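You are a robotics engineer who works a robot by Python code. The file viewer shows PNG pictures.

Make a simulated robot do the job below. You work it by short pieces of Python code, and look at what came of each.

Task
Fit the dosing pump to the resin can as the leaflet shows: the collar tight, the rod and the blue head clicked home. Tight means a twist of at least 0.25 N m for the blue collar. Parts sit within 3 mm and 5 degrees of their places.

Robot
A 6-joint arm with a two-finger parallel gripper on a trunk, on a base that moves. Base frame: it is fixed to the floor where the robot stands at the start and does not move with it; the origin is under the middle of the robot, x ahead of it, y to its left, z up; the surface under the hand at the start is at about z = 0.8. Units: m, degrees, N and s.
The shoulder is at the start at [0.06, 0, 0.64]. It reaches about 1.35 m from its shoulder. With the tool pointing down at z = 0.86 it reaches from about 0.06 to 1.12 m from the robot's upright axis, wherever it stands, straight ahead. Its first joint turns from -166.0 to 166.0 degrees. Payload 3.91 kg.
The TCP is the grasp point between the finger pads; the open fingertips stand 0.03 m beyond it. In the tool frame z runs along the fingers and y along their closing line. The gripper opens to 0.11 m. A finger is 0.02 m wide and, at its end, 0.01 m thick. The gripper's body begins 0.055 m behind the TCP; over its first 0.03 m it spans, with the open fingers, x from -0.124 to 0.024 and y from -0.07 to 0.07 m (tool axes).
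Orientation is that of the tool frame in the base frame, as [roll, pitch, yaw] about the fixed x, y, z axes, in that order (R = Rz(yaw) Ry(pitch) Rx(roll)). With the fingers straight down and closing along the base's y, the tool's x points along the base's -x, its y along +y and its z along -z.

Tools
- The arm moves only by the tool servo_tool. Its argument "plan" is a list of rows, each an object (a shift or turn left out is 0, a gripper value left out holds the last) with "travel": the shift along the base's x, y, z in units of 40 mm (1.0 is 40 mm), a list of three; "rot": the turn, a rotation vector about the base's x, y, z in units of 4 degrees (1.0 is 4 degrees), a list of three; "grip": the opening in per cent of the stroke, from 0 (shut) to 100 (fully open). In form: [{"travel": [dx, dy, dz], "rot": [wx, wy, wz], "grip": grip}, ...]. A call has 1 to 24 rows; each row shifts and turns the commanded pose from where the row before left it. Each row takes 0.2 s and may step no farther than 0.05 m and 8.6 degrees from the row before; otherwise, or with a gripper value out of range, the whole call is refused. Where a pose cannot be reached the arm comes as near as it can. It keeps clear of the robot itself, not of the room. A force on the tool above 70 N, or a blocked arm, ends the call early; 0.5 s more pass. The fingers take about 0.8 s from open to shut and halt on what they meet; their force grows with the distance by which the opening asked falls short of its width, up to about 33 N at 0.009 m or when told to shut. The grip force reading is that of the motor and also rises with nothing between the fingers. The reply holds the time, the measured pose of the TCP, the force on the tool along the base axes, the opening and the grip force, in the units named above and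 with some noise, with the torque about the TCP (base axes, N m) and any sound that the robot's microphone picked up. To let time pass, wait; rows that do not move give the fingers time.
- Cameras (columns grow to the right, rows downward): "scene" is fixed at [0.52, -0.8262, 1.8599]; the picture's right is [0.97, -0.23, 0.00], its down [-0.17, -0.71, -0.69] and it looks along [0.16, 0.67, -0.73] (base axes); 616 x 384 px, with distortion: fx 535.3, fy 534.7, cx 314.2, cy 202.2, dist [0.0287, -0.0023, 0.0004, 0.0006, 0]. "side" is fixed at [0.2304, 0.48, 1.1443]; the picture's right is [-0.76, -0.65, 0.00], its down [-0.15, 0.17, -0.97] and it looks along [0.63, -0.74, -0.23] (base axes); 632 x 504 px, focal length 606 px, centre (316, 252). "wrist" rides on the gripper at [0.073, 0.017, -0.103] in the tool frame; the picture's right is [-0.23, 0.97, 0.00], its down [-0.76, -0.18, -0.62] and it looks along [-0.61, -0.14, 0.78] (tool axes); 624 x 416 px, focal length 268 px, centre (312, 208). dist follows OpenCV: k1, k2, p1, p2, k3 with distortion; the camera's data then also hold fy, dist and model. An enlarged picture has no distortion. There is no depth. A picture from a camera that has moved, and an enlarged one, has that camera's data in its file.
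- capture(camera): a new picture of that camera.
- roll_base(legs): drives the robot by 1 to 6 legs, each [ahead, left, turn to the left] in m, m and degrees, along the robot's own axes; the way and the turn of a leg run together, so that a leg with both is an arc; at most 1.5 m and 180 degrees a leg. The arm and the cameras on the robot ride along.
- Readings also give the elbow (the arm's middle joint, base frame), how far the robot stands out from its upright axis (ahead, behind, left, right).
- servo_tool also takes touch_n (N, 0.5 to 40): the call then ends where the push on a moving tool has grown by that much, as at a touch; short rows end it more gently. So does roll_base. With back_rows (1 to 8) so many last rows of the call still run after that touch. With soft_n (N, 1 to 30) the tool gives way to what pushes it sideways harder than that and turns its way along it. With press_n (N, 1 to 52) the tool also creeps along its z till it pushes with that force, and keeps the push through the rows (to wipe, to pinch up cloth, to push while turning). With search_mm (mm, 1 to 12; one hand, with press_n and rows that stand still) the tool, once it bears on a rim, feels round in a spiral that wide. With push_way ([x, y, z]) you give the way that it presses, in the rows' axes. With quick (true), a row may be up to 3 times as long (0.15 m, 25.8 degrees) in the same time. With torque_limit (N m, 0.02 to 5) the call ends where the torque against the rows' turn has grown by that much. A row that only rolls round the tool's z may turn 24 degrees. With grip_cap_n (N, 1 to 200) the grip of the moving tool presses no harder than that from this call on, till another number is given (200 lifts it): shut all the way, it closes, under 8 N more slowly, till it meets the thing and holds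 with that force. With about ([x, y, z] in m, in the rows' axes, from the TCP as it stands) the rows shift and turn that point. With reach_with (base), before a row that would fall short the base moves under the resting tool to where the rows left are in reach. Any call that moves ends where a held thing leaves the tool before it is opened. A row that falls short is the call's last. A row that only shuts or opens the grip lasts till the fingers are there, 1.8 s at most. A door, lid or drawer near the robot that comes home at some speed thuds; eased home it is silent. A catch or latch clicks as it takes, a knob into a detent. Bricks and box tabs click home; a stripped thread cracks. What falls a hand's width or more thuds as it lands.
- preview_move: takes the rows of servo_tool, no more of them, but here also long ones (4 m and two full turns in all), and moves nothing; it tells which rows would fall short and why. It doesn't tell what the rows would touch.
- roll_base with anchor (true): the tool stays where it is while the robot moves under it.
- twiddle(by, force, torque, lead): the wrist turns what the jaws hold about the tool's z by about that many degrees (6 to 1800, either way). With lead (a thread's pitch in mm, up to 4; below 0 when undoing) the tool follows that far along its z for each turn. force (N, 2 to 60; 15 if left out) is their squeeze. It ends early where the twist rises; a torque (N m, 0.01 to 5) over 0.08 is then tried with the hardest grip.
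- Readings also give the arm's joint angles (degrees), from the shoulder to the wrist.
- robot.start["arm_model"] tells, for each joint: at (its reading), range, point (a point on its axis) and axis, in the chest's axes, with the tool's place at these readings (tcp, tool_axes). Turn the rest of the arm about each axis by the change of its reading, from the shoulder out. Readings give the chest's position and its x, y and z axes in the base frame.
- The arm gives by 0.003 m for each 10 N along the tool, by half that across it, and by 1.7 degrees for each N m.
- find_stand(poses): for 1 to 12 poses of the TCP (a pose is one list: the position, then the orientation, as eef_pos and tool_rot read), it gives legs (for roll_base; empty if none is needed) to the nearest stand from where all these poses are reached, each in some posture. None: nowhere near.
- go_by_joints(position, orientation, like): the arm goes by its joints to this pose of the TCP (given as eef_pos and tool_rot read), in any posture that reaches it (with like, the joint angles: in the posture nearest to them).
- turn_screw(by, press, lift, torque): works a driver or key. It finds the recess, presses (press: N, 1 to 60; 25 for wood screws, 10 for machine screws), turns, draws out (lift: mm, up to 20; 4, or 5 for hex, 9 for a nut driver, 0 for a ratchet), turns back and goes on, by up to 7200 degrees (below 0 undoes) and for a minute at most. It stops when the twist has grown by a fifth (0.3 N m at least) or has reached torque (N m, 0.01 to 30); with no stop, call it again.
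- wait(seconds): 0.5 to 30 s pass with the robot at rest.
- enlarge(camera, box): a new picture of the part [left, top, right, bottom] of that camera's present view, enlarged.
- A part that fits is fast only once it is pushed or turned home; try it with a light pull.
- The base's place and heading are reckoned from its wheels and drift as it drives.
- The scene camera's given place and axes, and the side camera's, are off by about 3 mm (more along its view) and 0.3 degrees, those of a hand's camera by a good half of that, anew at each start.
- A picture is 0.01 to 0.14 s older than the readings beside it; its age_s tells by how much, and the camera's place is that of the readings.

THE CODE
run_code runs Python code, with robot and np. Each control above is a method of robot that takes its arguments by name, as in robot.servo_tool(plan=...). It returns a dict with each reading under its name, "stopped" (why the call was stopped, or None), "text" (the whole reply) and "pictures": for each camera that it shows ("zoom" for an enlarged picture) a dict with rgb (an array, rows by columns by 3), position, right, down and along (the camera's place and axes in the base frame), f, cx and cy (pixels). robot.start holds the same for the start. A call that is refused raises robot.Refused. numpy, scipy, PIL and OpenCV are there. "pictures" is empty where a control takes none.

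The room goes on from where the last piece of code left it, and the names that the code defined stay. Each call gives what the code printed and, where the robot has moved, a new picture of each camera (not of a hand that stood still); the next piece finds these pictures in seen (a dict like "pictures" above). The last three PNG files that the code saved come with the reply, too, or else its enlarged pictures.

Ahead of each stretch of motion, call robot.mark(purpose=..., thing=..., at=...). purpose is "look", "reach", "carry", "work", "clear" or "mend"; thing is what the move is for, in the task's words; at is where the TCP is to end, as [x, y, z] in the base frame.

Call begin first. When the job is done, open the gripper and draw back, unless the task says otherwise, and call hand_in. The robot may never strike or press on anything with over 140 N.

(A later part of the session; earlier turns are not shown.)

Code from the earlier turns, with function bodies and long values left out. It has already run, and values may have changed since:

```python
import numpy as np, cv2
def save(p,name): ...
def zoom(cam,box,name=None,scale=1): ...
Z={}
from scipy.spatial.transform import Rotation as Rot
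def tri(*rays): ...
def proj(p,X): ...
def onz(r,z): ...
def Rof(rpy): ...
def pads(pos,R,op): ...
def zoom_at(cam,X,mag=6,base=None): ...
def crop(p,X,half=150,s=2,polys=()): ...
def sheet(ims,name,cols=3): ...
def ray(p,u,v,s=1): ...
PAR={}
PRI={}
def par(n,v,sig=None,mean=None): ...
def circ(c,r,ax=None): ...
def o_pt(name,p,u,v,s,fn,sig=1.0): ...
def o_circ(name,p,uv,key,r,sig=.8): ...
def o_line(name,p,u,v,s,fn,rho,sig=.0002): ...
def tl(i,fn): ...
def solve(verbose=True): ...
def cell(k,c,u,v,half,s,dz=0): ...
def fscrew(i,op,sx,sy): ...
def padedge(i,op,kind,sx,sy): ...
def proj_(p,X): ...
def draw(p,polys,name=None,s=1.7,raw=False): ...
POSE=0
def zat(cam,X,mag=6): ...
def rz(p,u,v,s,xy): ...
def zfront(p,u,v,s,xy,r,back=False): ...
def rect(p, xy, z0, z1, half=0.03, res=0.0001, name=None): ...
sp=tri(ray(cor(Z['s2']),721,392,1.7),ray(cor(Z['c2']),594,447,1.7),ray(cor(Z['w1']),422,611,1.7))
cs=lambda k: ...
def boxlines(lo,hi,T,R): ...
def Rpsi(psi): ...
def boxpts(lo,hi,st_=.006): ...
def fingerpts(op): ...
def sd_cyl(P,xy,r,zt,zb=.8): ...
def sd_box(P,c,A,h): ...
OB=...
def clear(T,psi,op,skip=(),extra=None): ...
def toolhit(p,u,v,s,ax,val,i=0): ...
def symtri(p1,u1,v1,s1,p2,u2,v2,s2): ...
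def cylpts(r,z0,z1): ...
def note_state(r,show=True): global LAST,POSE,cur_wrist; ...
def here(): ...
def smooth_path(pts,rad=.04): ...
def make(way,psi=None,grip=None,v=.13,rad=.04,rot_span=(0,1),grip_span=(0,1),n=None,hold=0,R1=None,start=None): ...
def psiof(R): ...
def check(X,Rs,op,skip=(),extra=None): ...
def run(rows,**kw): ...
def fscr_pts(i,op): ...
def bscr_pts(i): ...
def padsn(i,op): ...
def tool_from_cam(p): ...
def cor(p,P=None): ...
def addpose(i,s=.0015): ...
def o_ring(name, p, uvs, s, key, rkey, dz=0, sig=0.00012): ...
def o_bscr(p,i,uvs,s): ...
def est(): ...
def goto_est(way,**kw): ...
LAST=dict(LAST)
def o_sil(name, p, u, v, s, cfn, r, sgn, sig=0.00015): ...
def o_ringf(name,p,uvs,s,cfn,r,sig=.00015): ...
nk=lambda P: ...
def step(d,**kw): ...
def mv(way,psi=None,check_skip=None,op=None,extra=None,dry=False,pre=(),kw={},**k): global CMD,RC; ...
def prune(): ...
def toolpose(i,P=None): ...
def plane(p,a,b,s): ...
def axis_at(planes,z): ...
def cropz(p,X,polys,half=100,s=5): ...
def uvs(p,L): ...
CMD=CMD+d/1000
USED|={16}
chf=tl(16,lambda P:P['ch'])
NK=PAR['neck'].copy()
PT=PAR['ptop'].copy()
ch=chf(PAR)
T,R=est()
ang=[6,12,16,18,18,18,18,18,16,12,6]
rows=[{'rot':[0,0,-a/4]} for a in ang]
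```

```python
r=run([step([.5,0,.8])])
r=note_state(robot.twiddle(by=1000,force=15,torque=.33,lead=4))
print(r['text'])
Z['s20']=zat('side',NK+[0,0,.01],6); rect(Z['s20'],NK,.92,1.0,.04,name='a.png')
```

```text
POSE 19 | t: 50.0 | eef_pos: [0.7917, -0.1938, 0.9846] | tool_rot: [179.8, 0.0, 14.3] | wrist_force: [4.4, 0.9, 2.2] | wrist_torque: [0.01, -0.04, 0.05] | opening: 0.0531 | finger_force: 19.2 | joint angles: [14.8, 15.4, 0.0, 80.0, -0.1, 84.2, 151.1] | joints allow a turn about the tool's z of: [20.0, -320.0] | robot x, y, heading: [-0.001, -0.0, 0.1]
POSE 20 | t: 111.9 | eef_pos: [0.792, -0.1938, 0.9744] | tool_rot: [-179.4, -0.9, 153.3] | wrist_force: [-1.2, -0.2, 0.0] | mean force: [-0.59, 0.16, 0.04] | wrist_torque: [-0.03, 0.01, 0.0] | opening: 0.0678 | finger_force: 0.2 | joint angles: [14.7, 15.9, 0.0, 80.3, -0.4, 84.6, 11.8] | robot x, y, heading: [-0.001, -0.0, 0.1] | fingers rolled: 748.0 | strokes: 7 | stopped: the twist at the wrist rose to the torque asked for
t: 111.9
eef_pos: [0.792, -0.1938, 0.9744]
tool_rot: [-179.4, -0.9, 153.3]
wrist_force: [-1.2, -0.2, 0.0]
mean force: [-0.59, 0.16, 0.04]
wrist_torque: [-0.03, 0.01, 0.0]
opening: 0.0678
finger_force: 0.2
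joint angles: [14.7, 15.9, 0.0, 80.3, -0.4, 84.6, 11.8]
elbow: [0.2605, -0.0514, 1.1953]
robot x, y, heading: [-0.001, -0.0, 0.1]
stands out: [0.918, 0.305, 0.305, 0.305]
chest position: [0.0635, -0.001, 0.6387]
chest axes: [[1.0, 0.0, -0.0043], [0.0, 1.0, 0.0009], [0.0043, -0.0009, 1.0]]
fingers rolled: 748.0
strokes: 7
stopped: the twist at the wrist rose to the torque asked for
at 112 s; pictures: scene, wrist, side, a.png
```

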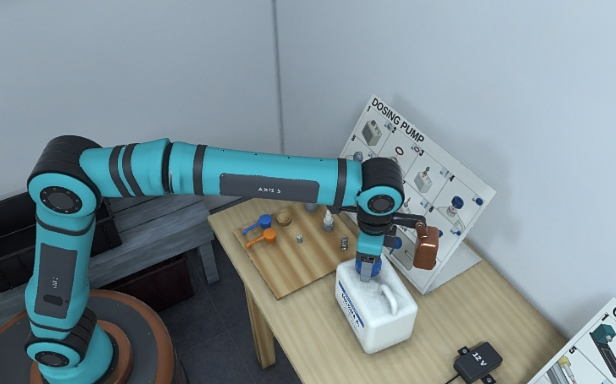

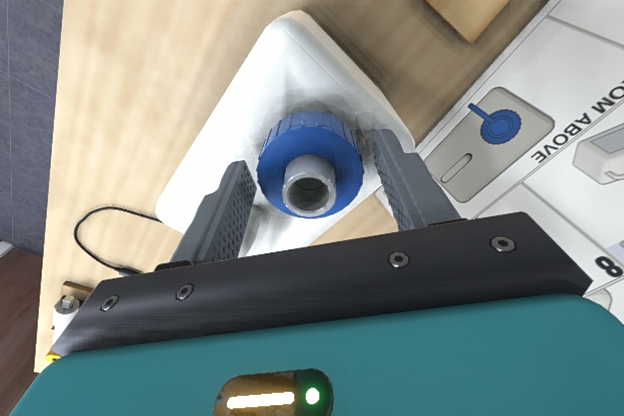

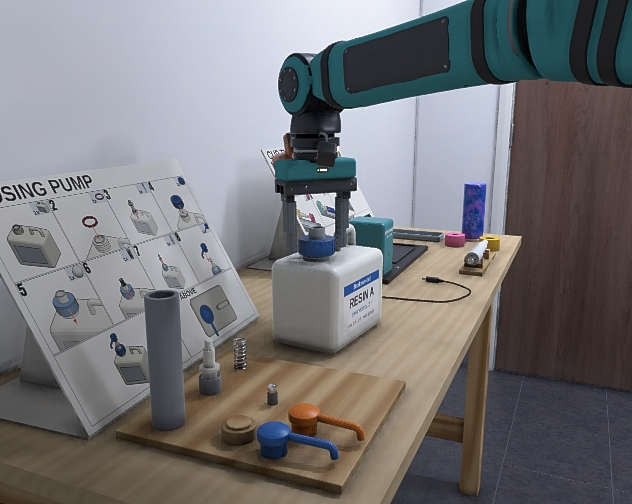

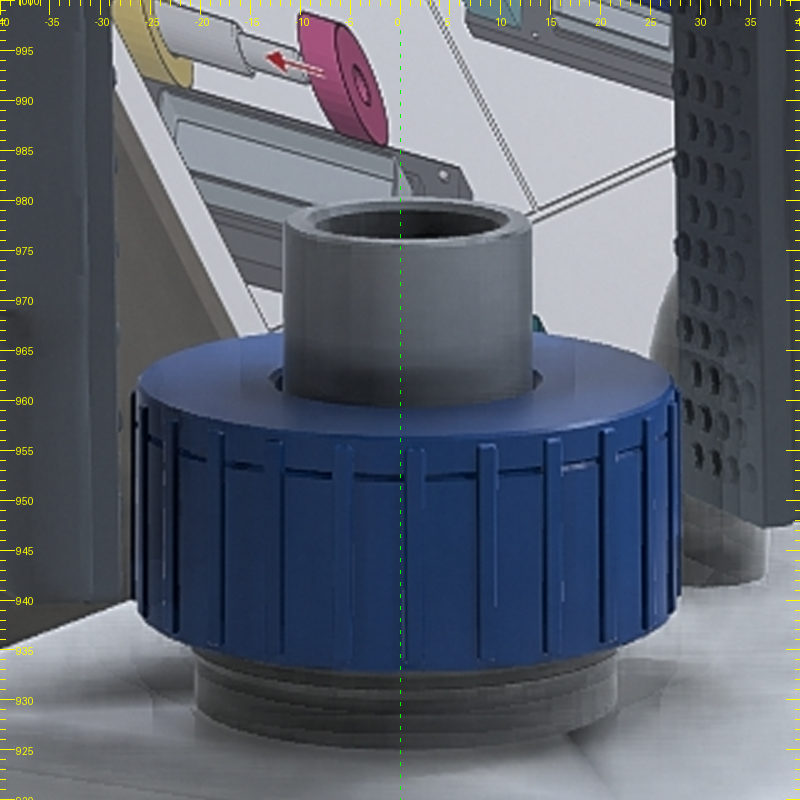

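```python
PRI['pt',POSE]=(np.zeros(3),np.array([.002]*3))
T,R=est(); CT0=np.r_[NK[:2],.9617]
Z['w20']=zat('wrist',CT0+[0,0,.005],2.5); draw(Z['w20'],[circ(CT0,.0267),(circ(PT,.0125),'red')],'a.png',2)
Z['s20h']=zat('side',np.array([.80,-.235,.95]),2.4); draw(Z['s20h'],[(x,'red') for x in bscr_pts(POSE)],'b.png',2.4)
Z['c20']=zat('scene',[.79,-.235,.93],3.4); draw(Z['c20'],[(x,'red') for x in fscr_pts(POSE,.0678)],'c.png',2.4)
```

```text
at 112 s; pictures: a.png, b.png, c.png
```

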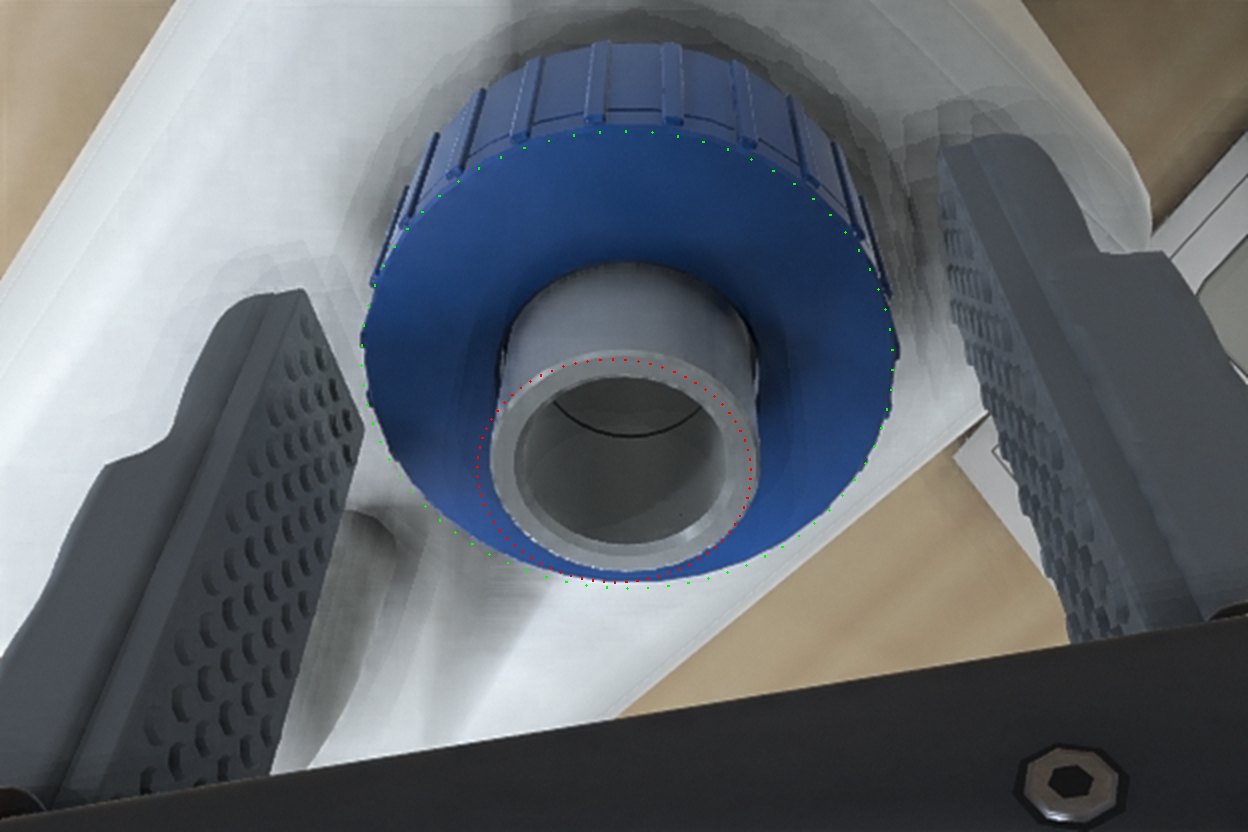

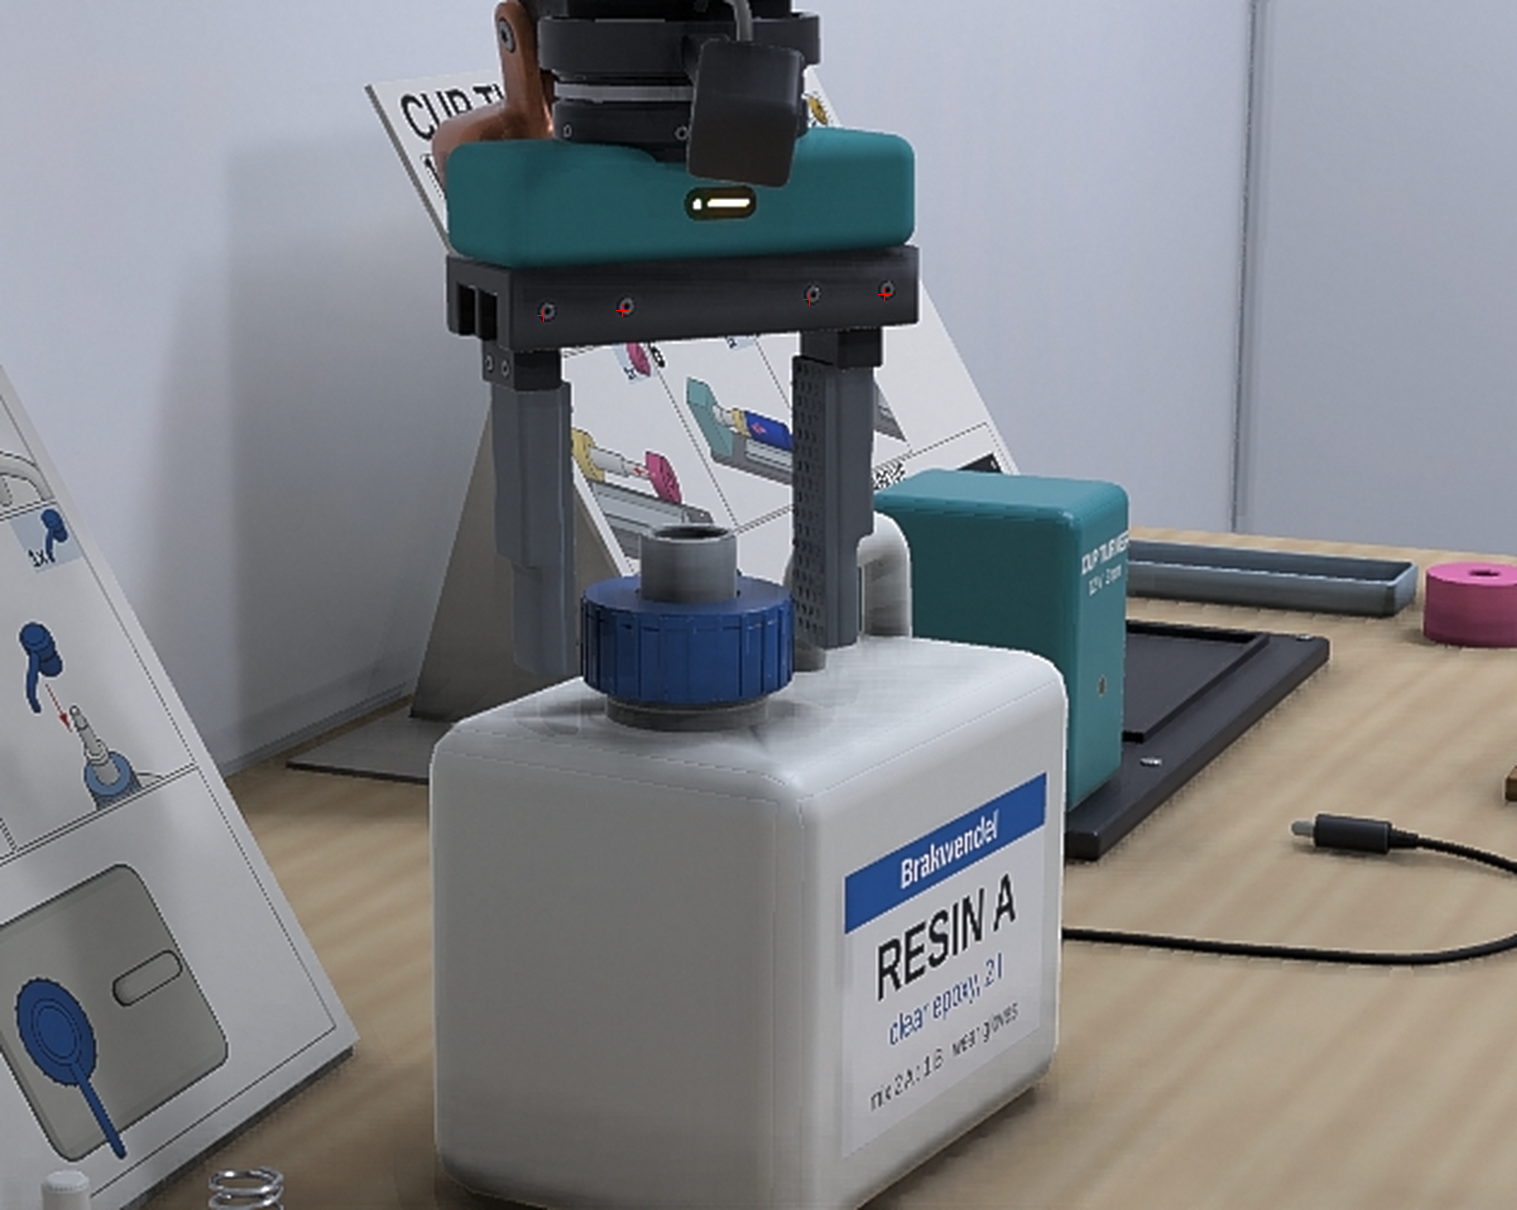

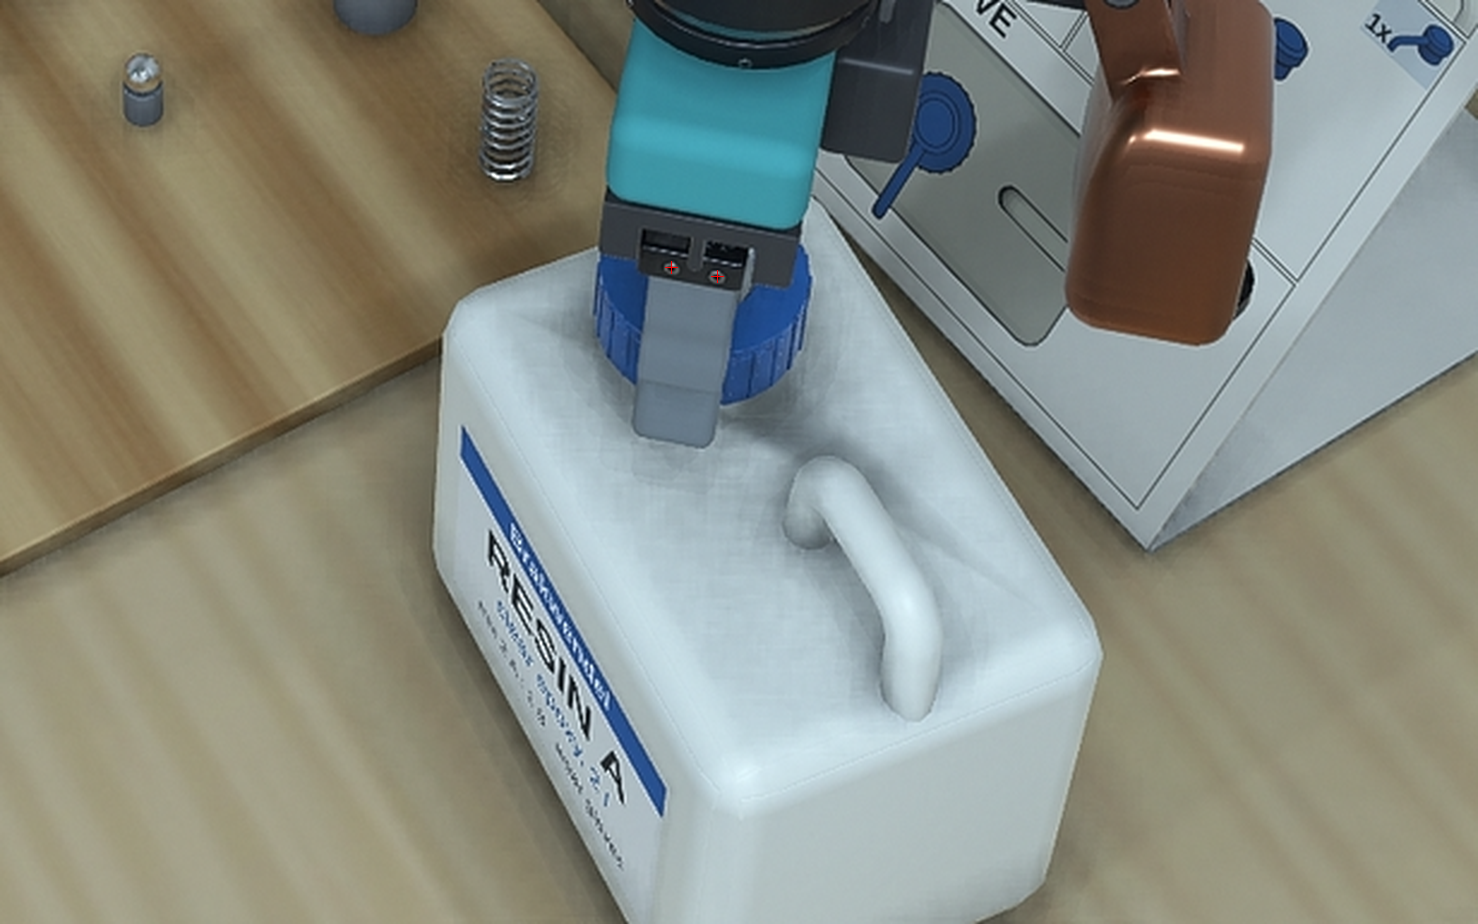

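```python
USED|={20}; prune()
o_bscr(Z['s20h'],20,[(547,311),(627,305),(813,294),(887,290)],2.4)
o_pt('fs12',Z['c20'],671,268,2.4,fscrew(20,.0678,1,-1)); o_pt('fs13',Z['c20'],717,276,2.4,fscrew(20,.0678,-1,-1))
par('ptop2',PT); par('ctop2',CT0)
o_ringf('t20',Z['w20'],[(490,462),(759,465),(625,572),(625,350)],2,lambda P:P['ptop2']-[0,0,.0003],'tube_r',sig=.0002)
o_ringf('c20',Z['w20'],[(364,345),(895,345),(630,582),(630,125)],2,lambda P:P['ctop2']-[0,0,.0002],'col_r',sig=.0002)
def o_rect(name,p,xy,a,z,fn,sig=.0001):
    q=cor(p); h=np.array(xy[:2])-q['position'][:2]; h/=np.linalg.norm(h); e=np.array([h[1],-h[0],0]); uv=proj(q,np.r_[xy[:2],z/1000]+e*a/1000)[0]
    o_pt(name,p,uv[0]-.5,uv[1]-.5,1,fn,sig=.6)
o_rect('t20s',Z['s20'],NK,.85,977.9,lambda P:P['ptop2']); o_rect('c20s',Z['s20'],NK,.75,961.7,lambda P:P['ctop2'])
for n,(u,v,sg) in enumerate([(593,310,-1),(812,283,1)]): o_sil(('c20c',n),Z['c20'],u,v,2.4,lambda P:P['ctop2'],.0274,sg,.0003)
solve(False); T,R=est(); PT=PAR['ptop2'].copy(); C2=PAR['ctop2'].copy()
print('tube',PT,'collar',C2,'hand',T,'collar in tool',R.T@(C2-T)*1000,Rot.from_matrix(R).as_euler('xyz',degrees=True))
A=cor(Z['c20']);B_=cor(Z['s20h'])
l1=tri(ray(A,462,426,2.4),ray(B_,845,877,2.4)); l2=tri(ray(A,666,787,2.4),ray(B_,1046,772,2.4)); print(l1,l2)
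d=l2[0]-l1[0]; print('can long axis',np.degrees(np.arctan2(d[1],d[0])))
```

```text
bad: []
cost 30.76411335145578 217
tube [ 0.7909 -0.1945  0.978 ] collar [ 0.7914 -0.1948  0.9618] hand [ 0.7914 -0.1944  0.9754] collar in tool [-0.3974 -0.2786 13.6097] [-179.3989   -0.9159  153.3046]
(array([ 0.7317, -0.1853,  0.8992]), [0.00035834734039581203, 0.00035834734039574996]) (array([ 0.7517, -0.3025,  0.8996]), [3.250465389117968e-05, 3.2504653891169393e-05])
can long axis -80.32855974083056
at 112 s; pictures: none, as the robot has not moved
```

```python
CMD=T.copy(); RC=R.copy()
ca=np.radians(-80.3); CA=np.array([[np.cos(ca),-np.sin(ca),0],[np.sin(ca),np.cos(ca),0],[0,0,1]])
OB['pump']=lambda P:np.minimum(sd_cyl(P,PT,.0125,.978),sd_cyl(P,PT,.0275,.962))
BA=PAR['ball'].copy(); tgt=np.r_[BA[:2],BA[2]-.0037+.03]
way=[np.r_[CMD[:2],1.04],np.r_[BA[:2],1.03],tgt]
rows,X,Rs=mv(way,psi=-32,grip=.028,rot_span=(.1,.6),grip_span=(.15,1),dry=True,v=.15,rad=.04)
print([clear(x,psiof(R),.068 if i<6 else .04,['ball']) for i,(x,R) in enumerate(zip(X,Rs))])
robot.mark(purpose='reach',thing='ball',at=tgt.tolist())
r=mv(way,psi=-32,grip=.028,rot_span=(.1,.6),grip_span=(.15,1),v=.15,rad=.04)
T,R=est()
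Z['w21']=zat('wrist',BA,5); draw(Z['w21'],[np.array([BA])]+padsn(POSE,LAST['opening']),'a.png',2)
Z['s21']=zat('side',T+[0,0,.018],4.2); draw(Z['s21'],[(x,'red') for x in bscr_pts(POSE)]+[np.array([BA])],'b.png',2)
```

```text
[(6, 'pump'), (6, 'pump'), (7, 'pump'), (23, 'pump'), (32, 'pump'), (43, 'pump'), (66, 'pump'), (90, 'can'), (105, 'pump'), (98, 'holder'), (76, 'holder'), (66, 'holder'), (55, 'rod'), (43, 'rod'), (38, 'rod'), (38, 'rod'), (36, 'rod'), (34, 'rod')]
POSE 21 | t: 116.2 | eef_pos: [0.6858, 0.0113, 0.8548] | tool_rot: [179.9, 0.1, 148.2] | wrist_force: [-0.1, 0.3, 0.7] | wrist_torque: [-0.01, -0.02, 0.04] | opening: 0.0277 | finger_force: 0.1 | joint angles: [-1.1, 5.0, 0.0, 107.1, 0.0, 67.5, 32.8] | joints allow a turn about the tool's z of: [140.0, -200.0] | robot x, y, heading: [-0.001, -0.0, 0.1]
at 116 s; pictures: scene, wrist, side, a.png, b.png
```

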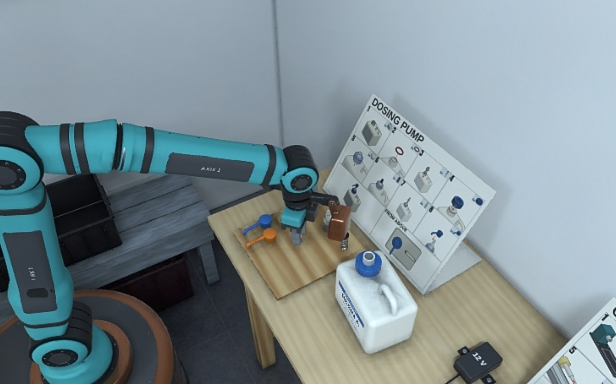

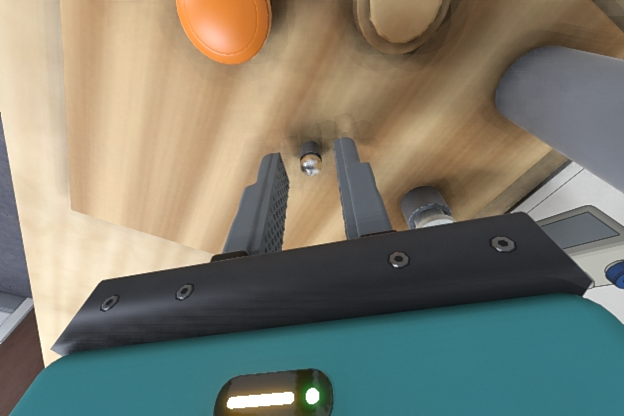

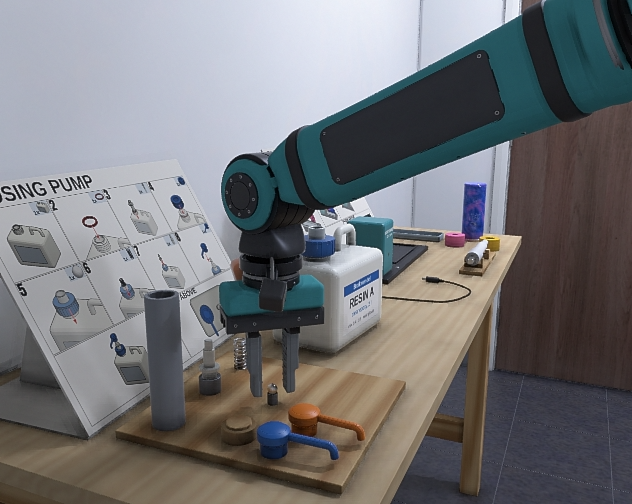

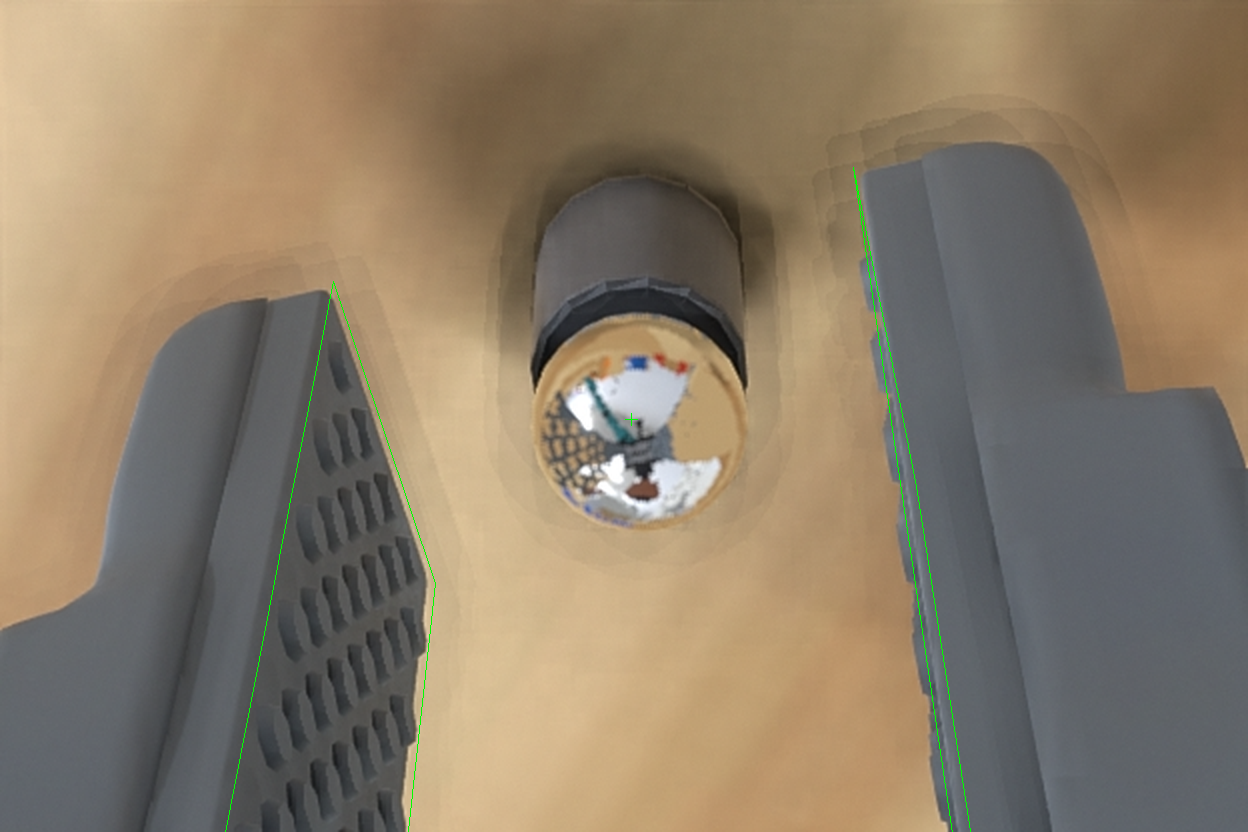

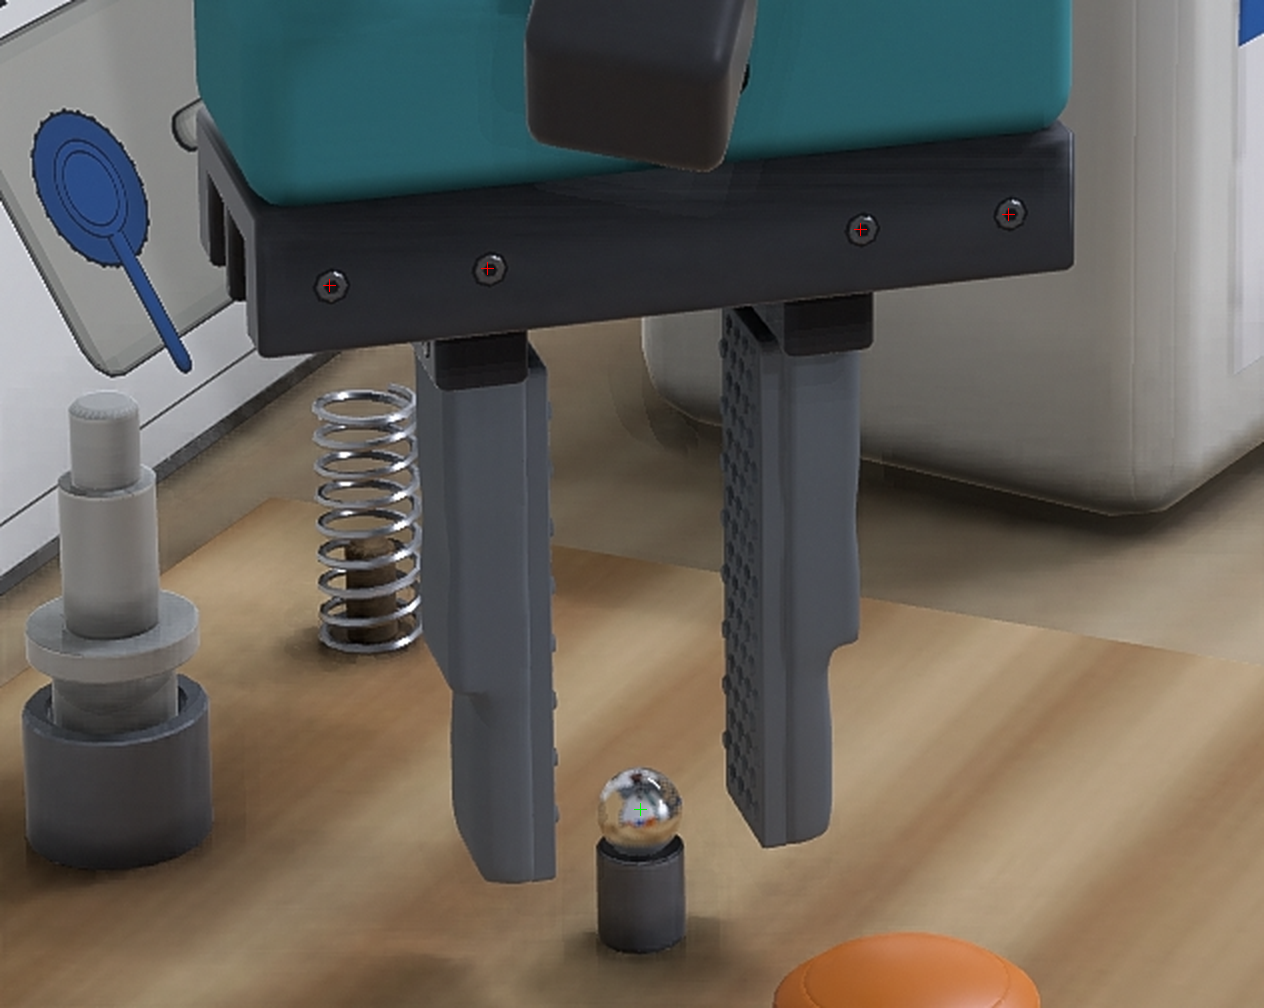

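```python
USED|={21}; prune()
o_bscr(Z['s21'],21,[(332,287),(490,269),(863,230),(1011,214)],2)
o_pt('ball21w',Z['w21'],640,421,2,lambda P:P['ball'],sig=1.5); o_pt('ball21s',Z['s21'],640,811,2,lambda P:P['ball'],sig=1)
solve(False); T,R=est(); BA=PAR['ball'].copy(); bt=R.T@(BA-T); print('ball in tool',bt*1000); CMD=T.copy()
r=run([{'grip':0}],grip_cap_n=7)
if .009<LAST['opening']<.0125:
    del OB['ball']; PT=PAR['ptop2'].copy()
    tgt=np.r_[PT[:2]-(R@[bt[0],0,0])[:2],PT[2]+.0325]
    robot.mark(purpose='carry',thing='ball',at=tgt.tolist())
    r=mv([np.r_[CMD[:2],.99],np.r_[tgt[:2]+[-.02,.04],1.055],np.r_[tgt[:2],1.045],tgt],rad=.05,v=.13,check_skip=[],op=.012)
    T,R=est(); bh_=T+R@[bt[0],0,bt[2]]
    Z['w23']=zat('wrist',bh_,5); draw(Z['w23'],[np.array([bh_]),(circ(PT,.0125),'red')],'a.png',2)
    Z['s23']=zat('side',PT+[0,0,.04],5); draw(Z['s23'],[(x,'red') for x in bscr_pts(POSE)]+[np.array([bh_]),(circ(PT,.0125),'red')],'b.png',2)
```

```text
bad: []
cost 31.22495963740417 229
ball in tool [-0.243  0.332 26.44 ]
POSE 22 | t: 117.8 | eef_pos: [0.6861, 0.0111, 0.8551] | tool_rot: [180.0, 0.0, 148.2] | wrist_force: [0.0, 0.4, -0.3] | mean force: [0.02, 0.17, 0.16] | wrist_torque: [0.0, 0.04, -0.01] | opening: 0.0109 | finger_force: 4.7 | joint angles: [-1.0, 5.1, 0.0, 107.0, 0.0, 67.7, 32.8] | joints allow a turn about the tool's z of: [140.0, -200.0] | robot x, y, heading: [-0.001, -0.0, 0.1]
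clear ((3, 'pump'), 17, 18) rows 17
POSE 23 | t: 122.2 | eef_pos: [0.7916, -0.195, 1.012] | tool_rot: [180.0, 0.0, 148.2] | wrist_force: [-0.3, 0.5, -0.3] | wrist_torque: [0.0, 0.0, -0.03] | opening: 0.0109 | finger_force: 5.2 | joint angles: [14.9, 15.6, 0.0, 77.1, 0.0, 87.2, 16.9] | joints allow a turn about the tool's z of: [150.0, -190.0] | robot x, y, heading: [-0.001, -0.0, 0.1]
at 122 s; pictures: scene, wrist, side, a.png, b.png
```

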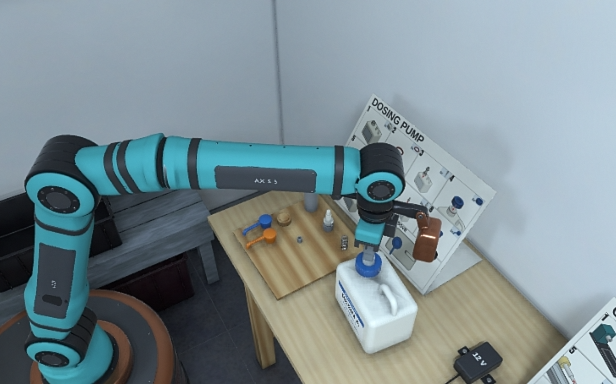

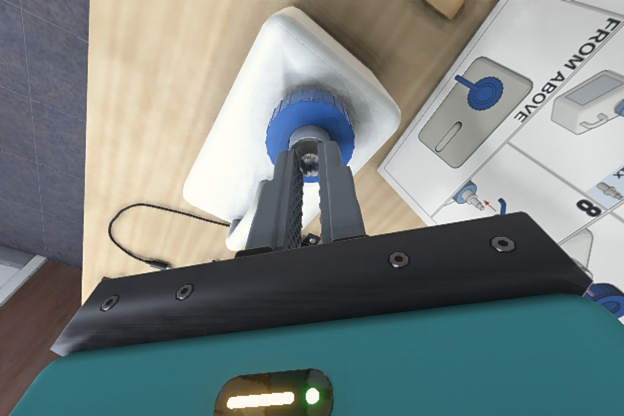

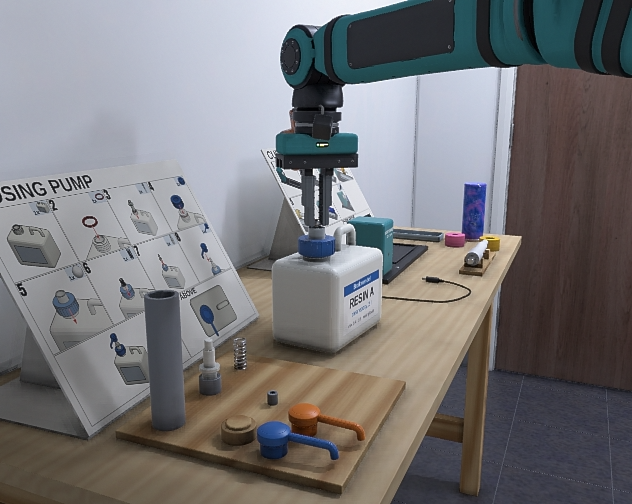

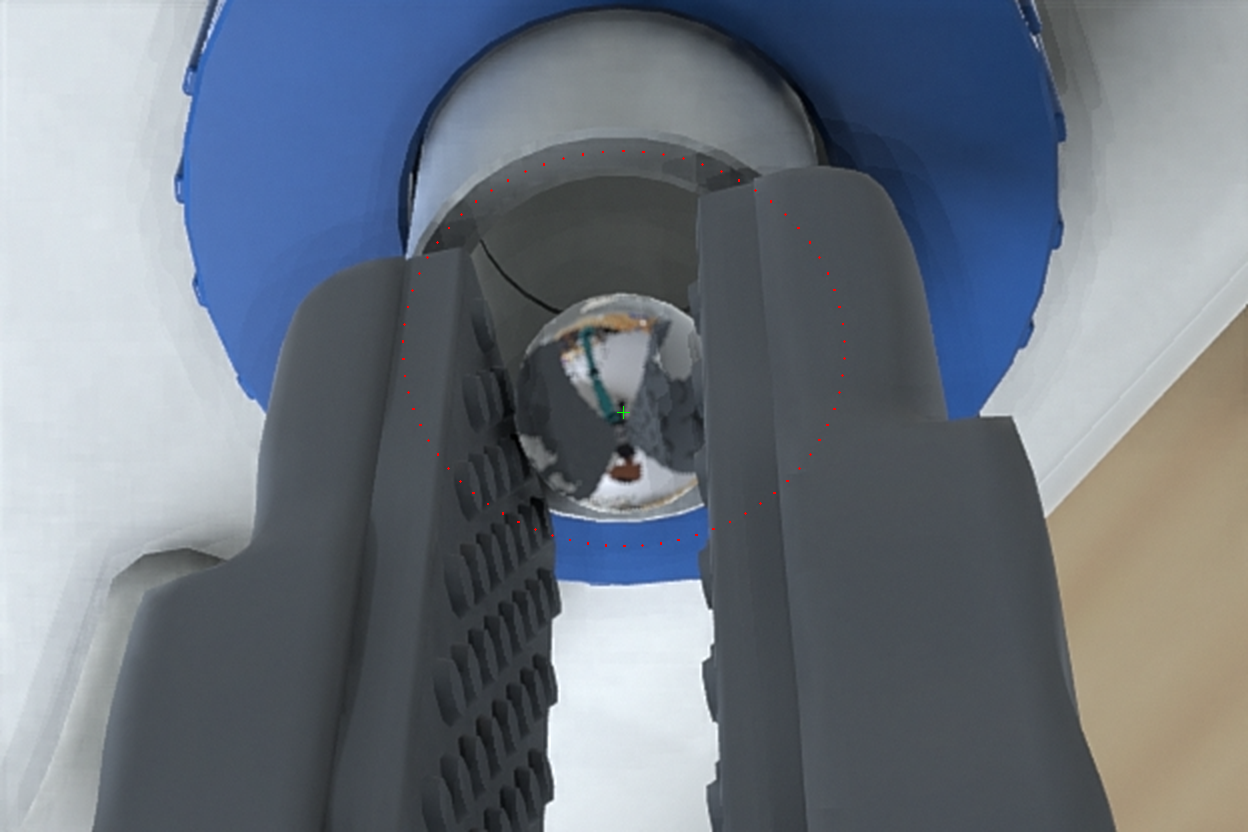

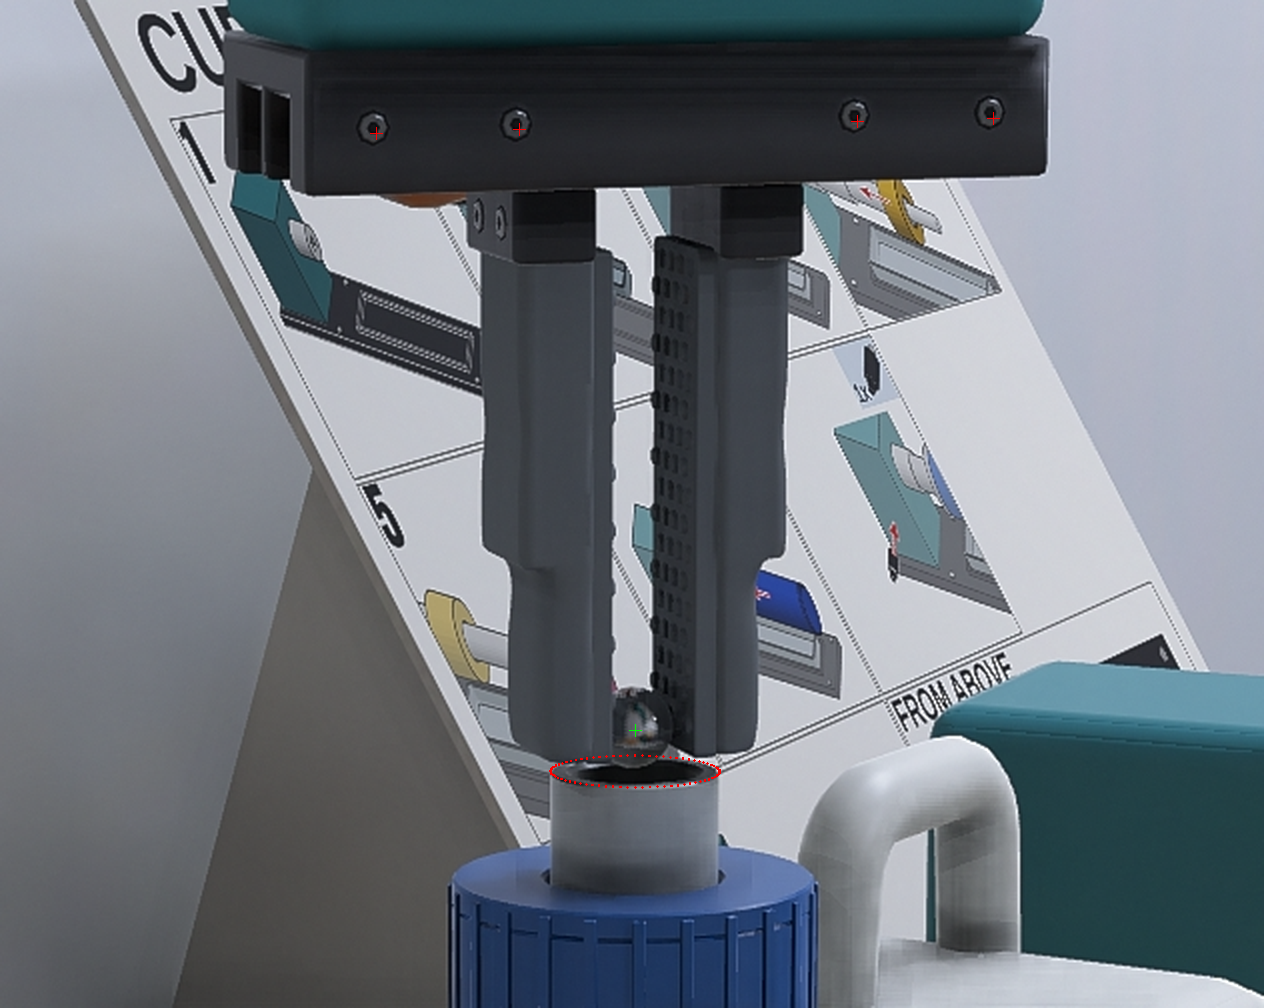

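```python
USED|={23}; prune()
o_bscr(Z['s23'],23,[(373,128),(516,124),(855,116),(990,112)],2)
o_ringf('t23',Z['w23'],[(622,138),(622,522),(500,170)],2,lambda P:P['ptop2']-[0,0,.0003],'tube_r',sig=.0003)
o_ringf('c23',Z['w23'],[(184,190),(1057,170),(622,584)],2,lambda P:P['ctop2']-[0,0,.0002],'col_r',sig=.0002)
solve(False); T,R=est(); print(T-CMD,PAR['ptop2'],PAR['ctop2']); CMD=T.copy()
robot.mark(purpose='clear',thing='ball',at=CMD.tolist())
r=run([{'grip':.024/.11*100},{'travel':[0,0,0]}])
Z['w24']=zat('wrist',PT,3); draw(Z['w24'],[],'a.png',1.6)
S0=sp[0].copy()
Z['s24']=zat('side',S0-[0,0,.02],6); Z['c24']=zat('scene',S0-[0,0,.02],6)
L=[circ(np.r_[S0[:2],z],.0083) for z in(.8105,.8495)]
sheet([cropz(Z['s24'],S0-[0,0,.02],L,130,3),cropz(Z['c24'],S0-[0,0,.02],L,65,6)],'b.png',2)
```

```text
bad: []
cost 32.32128361469822 243
[ 0.0007 -0.0002  0.0007] [ 0.791  -0.1946  0.978 ] [ 0.7914 -0.1948  0.9618]
POSE 24 | t: 123.0 | eef_pos: [0.7912, -0.193, 1.0117] | tool_rot: [179.8, 0.4, 148.1] | wrist_force: [-0.4, -0.6, 0.4] | mean force: [0.01, -0.24, -0.05] | wrist_torque: [0.01, -0.03, 0.04] | opening: 0.0241 | finger_force: 0.0 | joint angles: [14.8, 15.4, 0.0, 77.3, 0.1, 86.7, 16.9] | joints allow a turn about the tool's z of: [150.0, -190.0] | robot x, y, heading: [-0.001, -0.0, 0.1]
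at 123 s; pictures: scene, wrist, side, a.png, b.png
```

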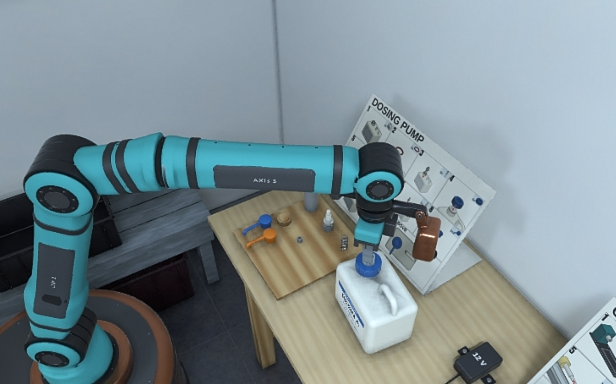

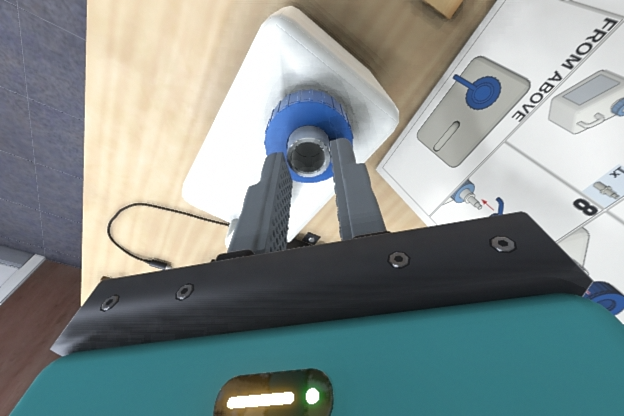

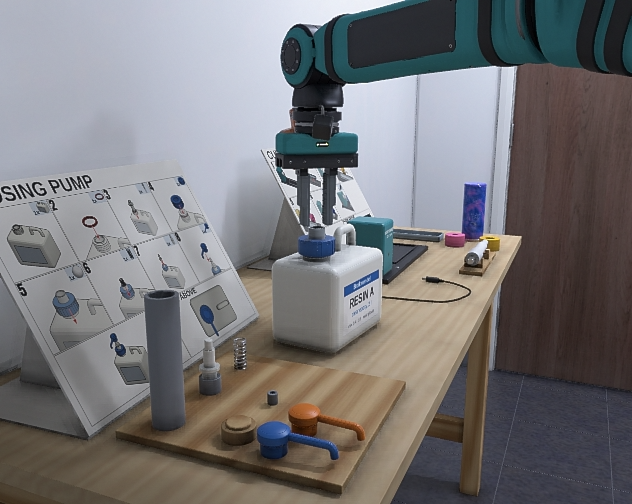

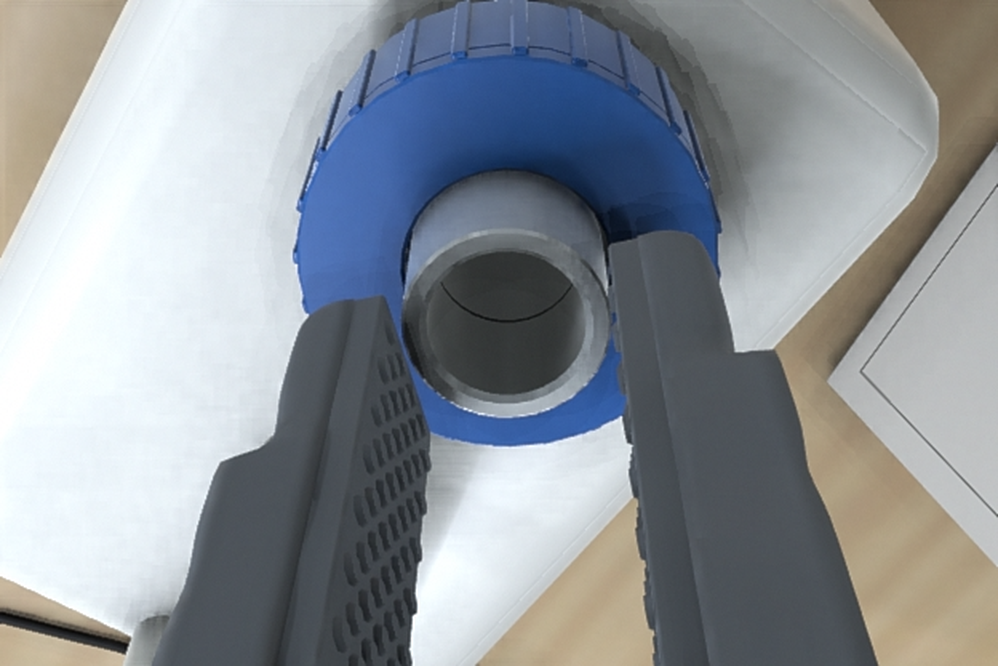

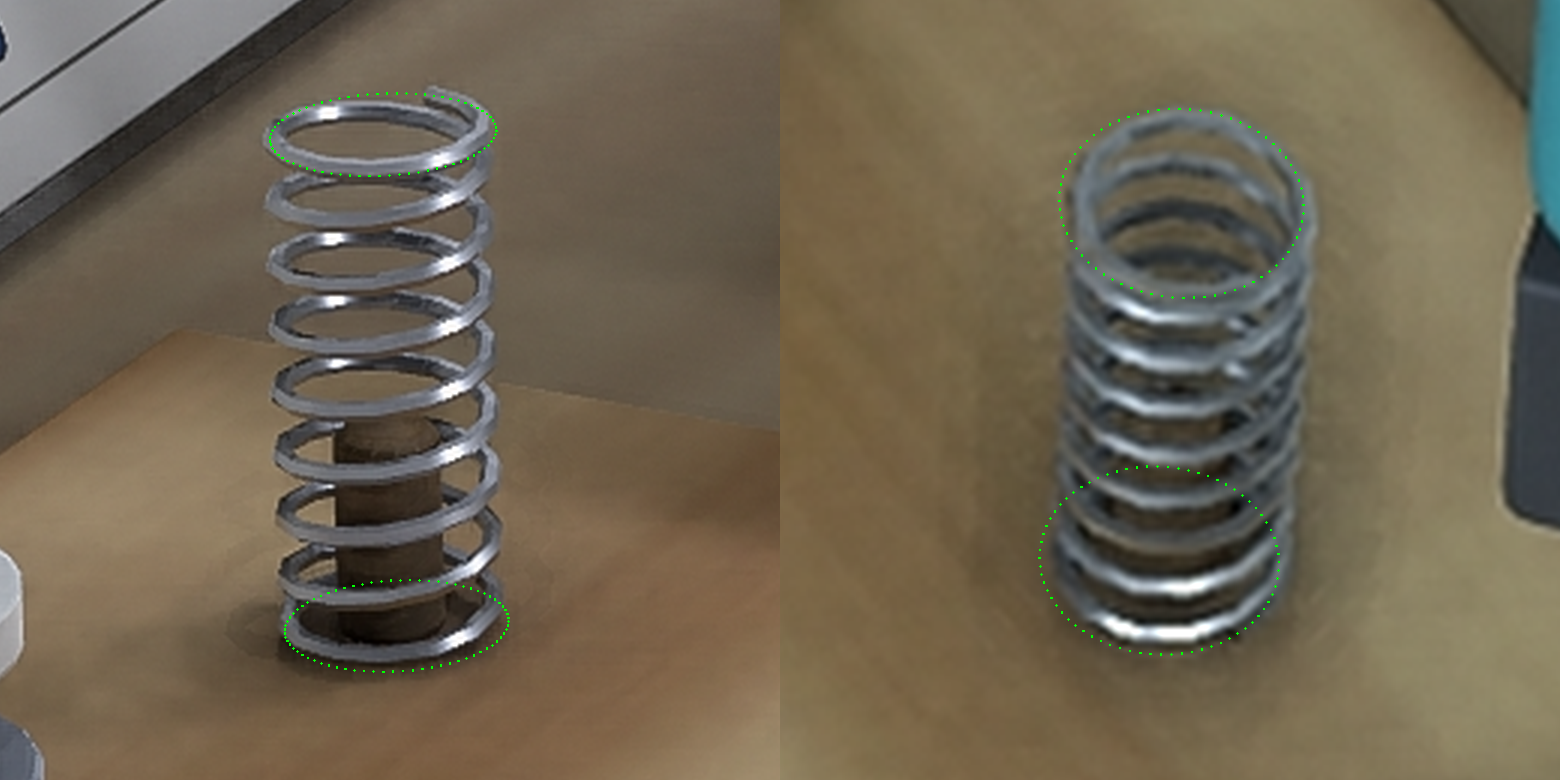

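```python
S0=S0+[.00084,-.00026,0]; tgt=np.r_[S0[:2],.8675]
way=[np.r_[CMD[:2]+[0,.01],1.04],np.r_[S0[:2],1.03],tgt]
rows,X,Rs=mv(way,psi=-31,grip=.032,dry=True,v=.13,rad=.05)
print([clear(x,psiof(R),.032,['spring']) for i,(x,R) in enumerate(zip(X,Rs))])
robot.mark(purpose='reach',thing='spring',at=tgt.tolist())
r=mv(way,psi=-31,grip=.032,v=.13,rad=.05)
T,R=est(); L=[circ(np.r_[S0[:2],z],.0083) for z in(.8105,.8495)]
Z['w25']=zat('wrist',np.r_[S0[:2],.84],4); draw(Z['w25'],L+padsn(POSE,LAST['opening']),'a.png',2)
Z['s25']=zat('side',T+[0,0,.008],4.2); draw(Z['s25'],[(x,'red') for x in bscr_pts(POSE)]+L,'b.png',2)
```

```text
[(5, 'pump'), (7, 'pump'), (19, 'pump'), (28, 'pump'), (35, 'pump'), (54, 'pump'), (73, 'pump'), (91, 'can'), (89, 'leaf'), (74, 'leaf'), (54, 'rod'), (39, 'can'), (28, 'can'), (27, 'leaf'), (23, 'leaf'), (22, 'leaf')]
POSE 25 | t: 127.0 | eef_pos: [0.7916, -0.034, 0.8666] | tool_rot: [-179.9, 0.3, 149.2] | wrist_force: [0.5, 0.5, -0.8] | wrist_torque: [0.0, 0.0, -0.02] | opening: 0.032 | finger_force: 0.0 | joint angles: [2.6, 14.5, 0.0, 93.7, -0.2, 71.4, 28.2] | joints allow a turn about the tool's z of: [140.0, -200.0] | robot x, y, heading: [-0.001, -0.0, 0.1]
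at 127 s; pictures: scene, wrist, side, a.png, b.png
```

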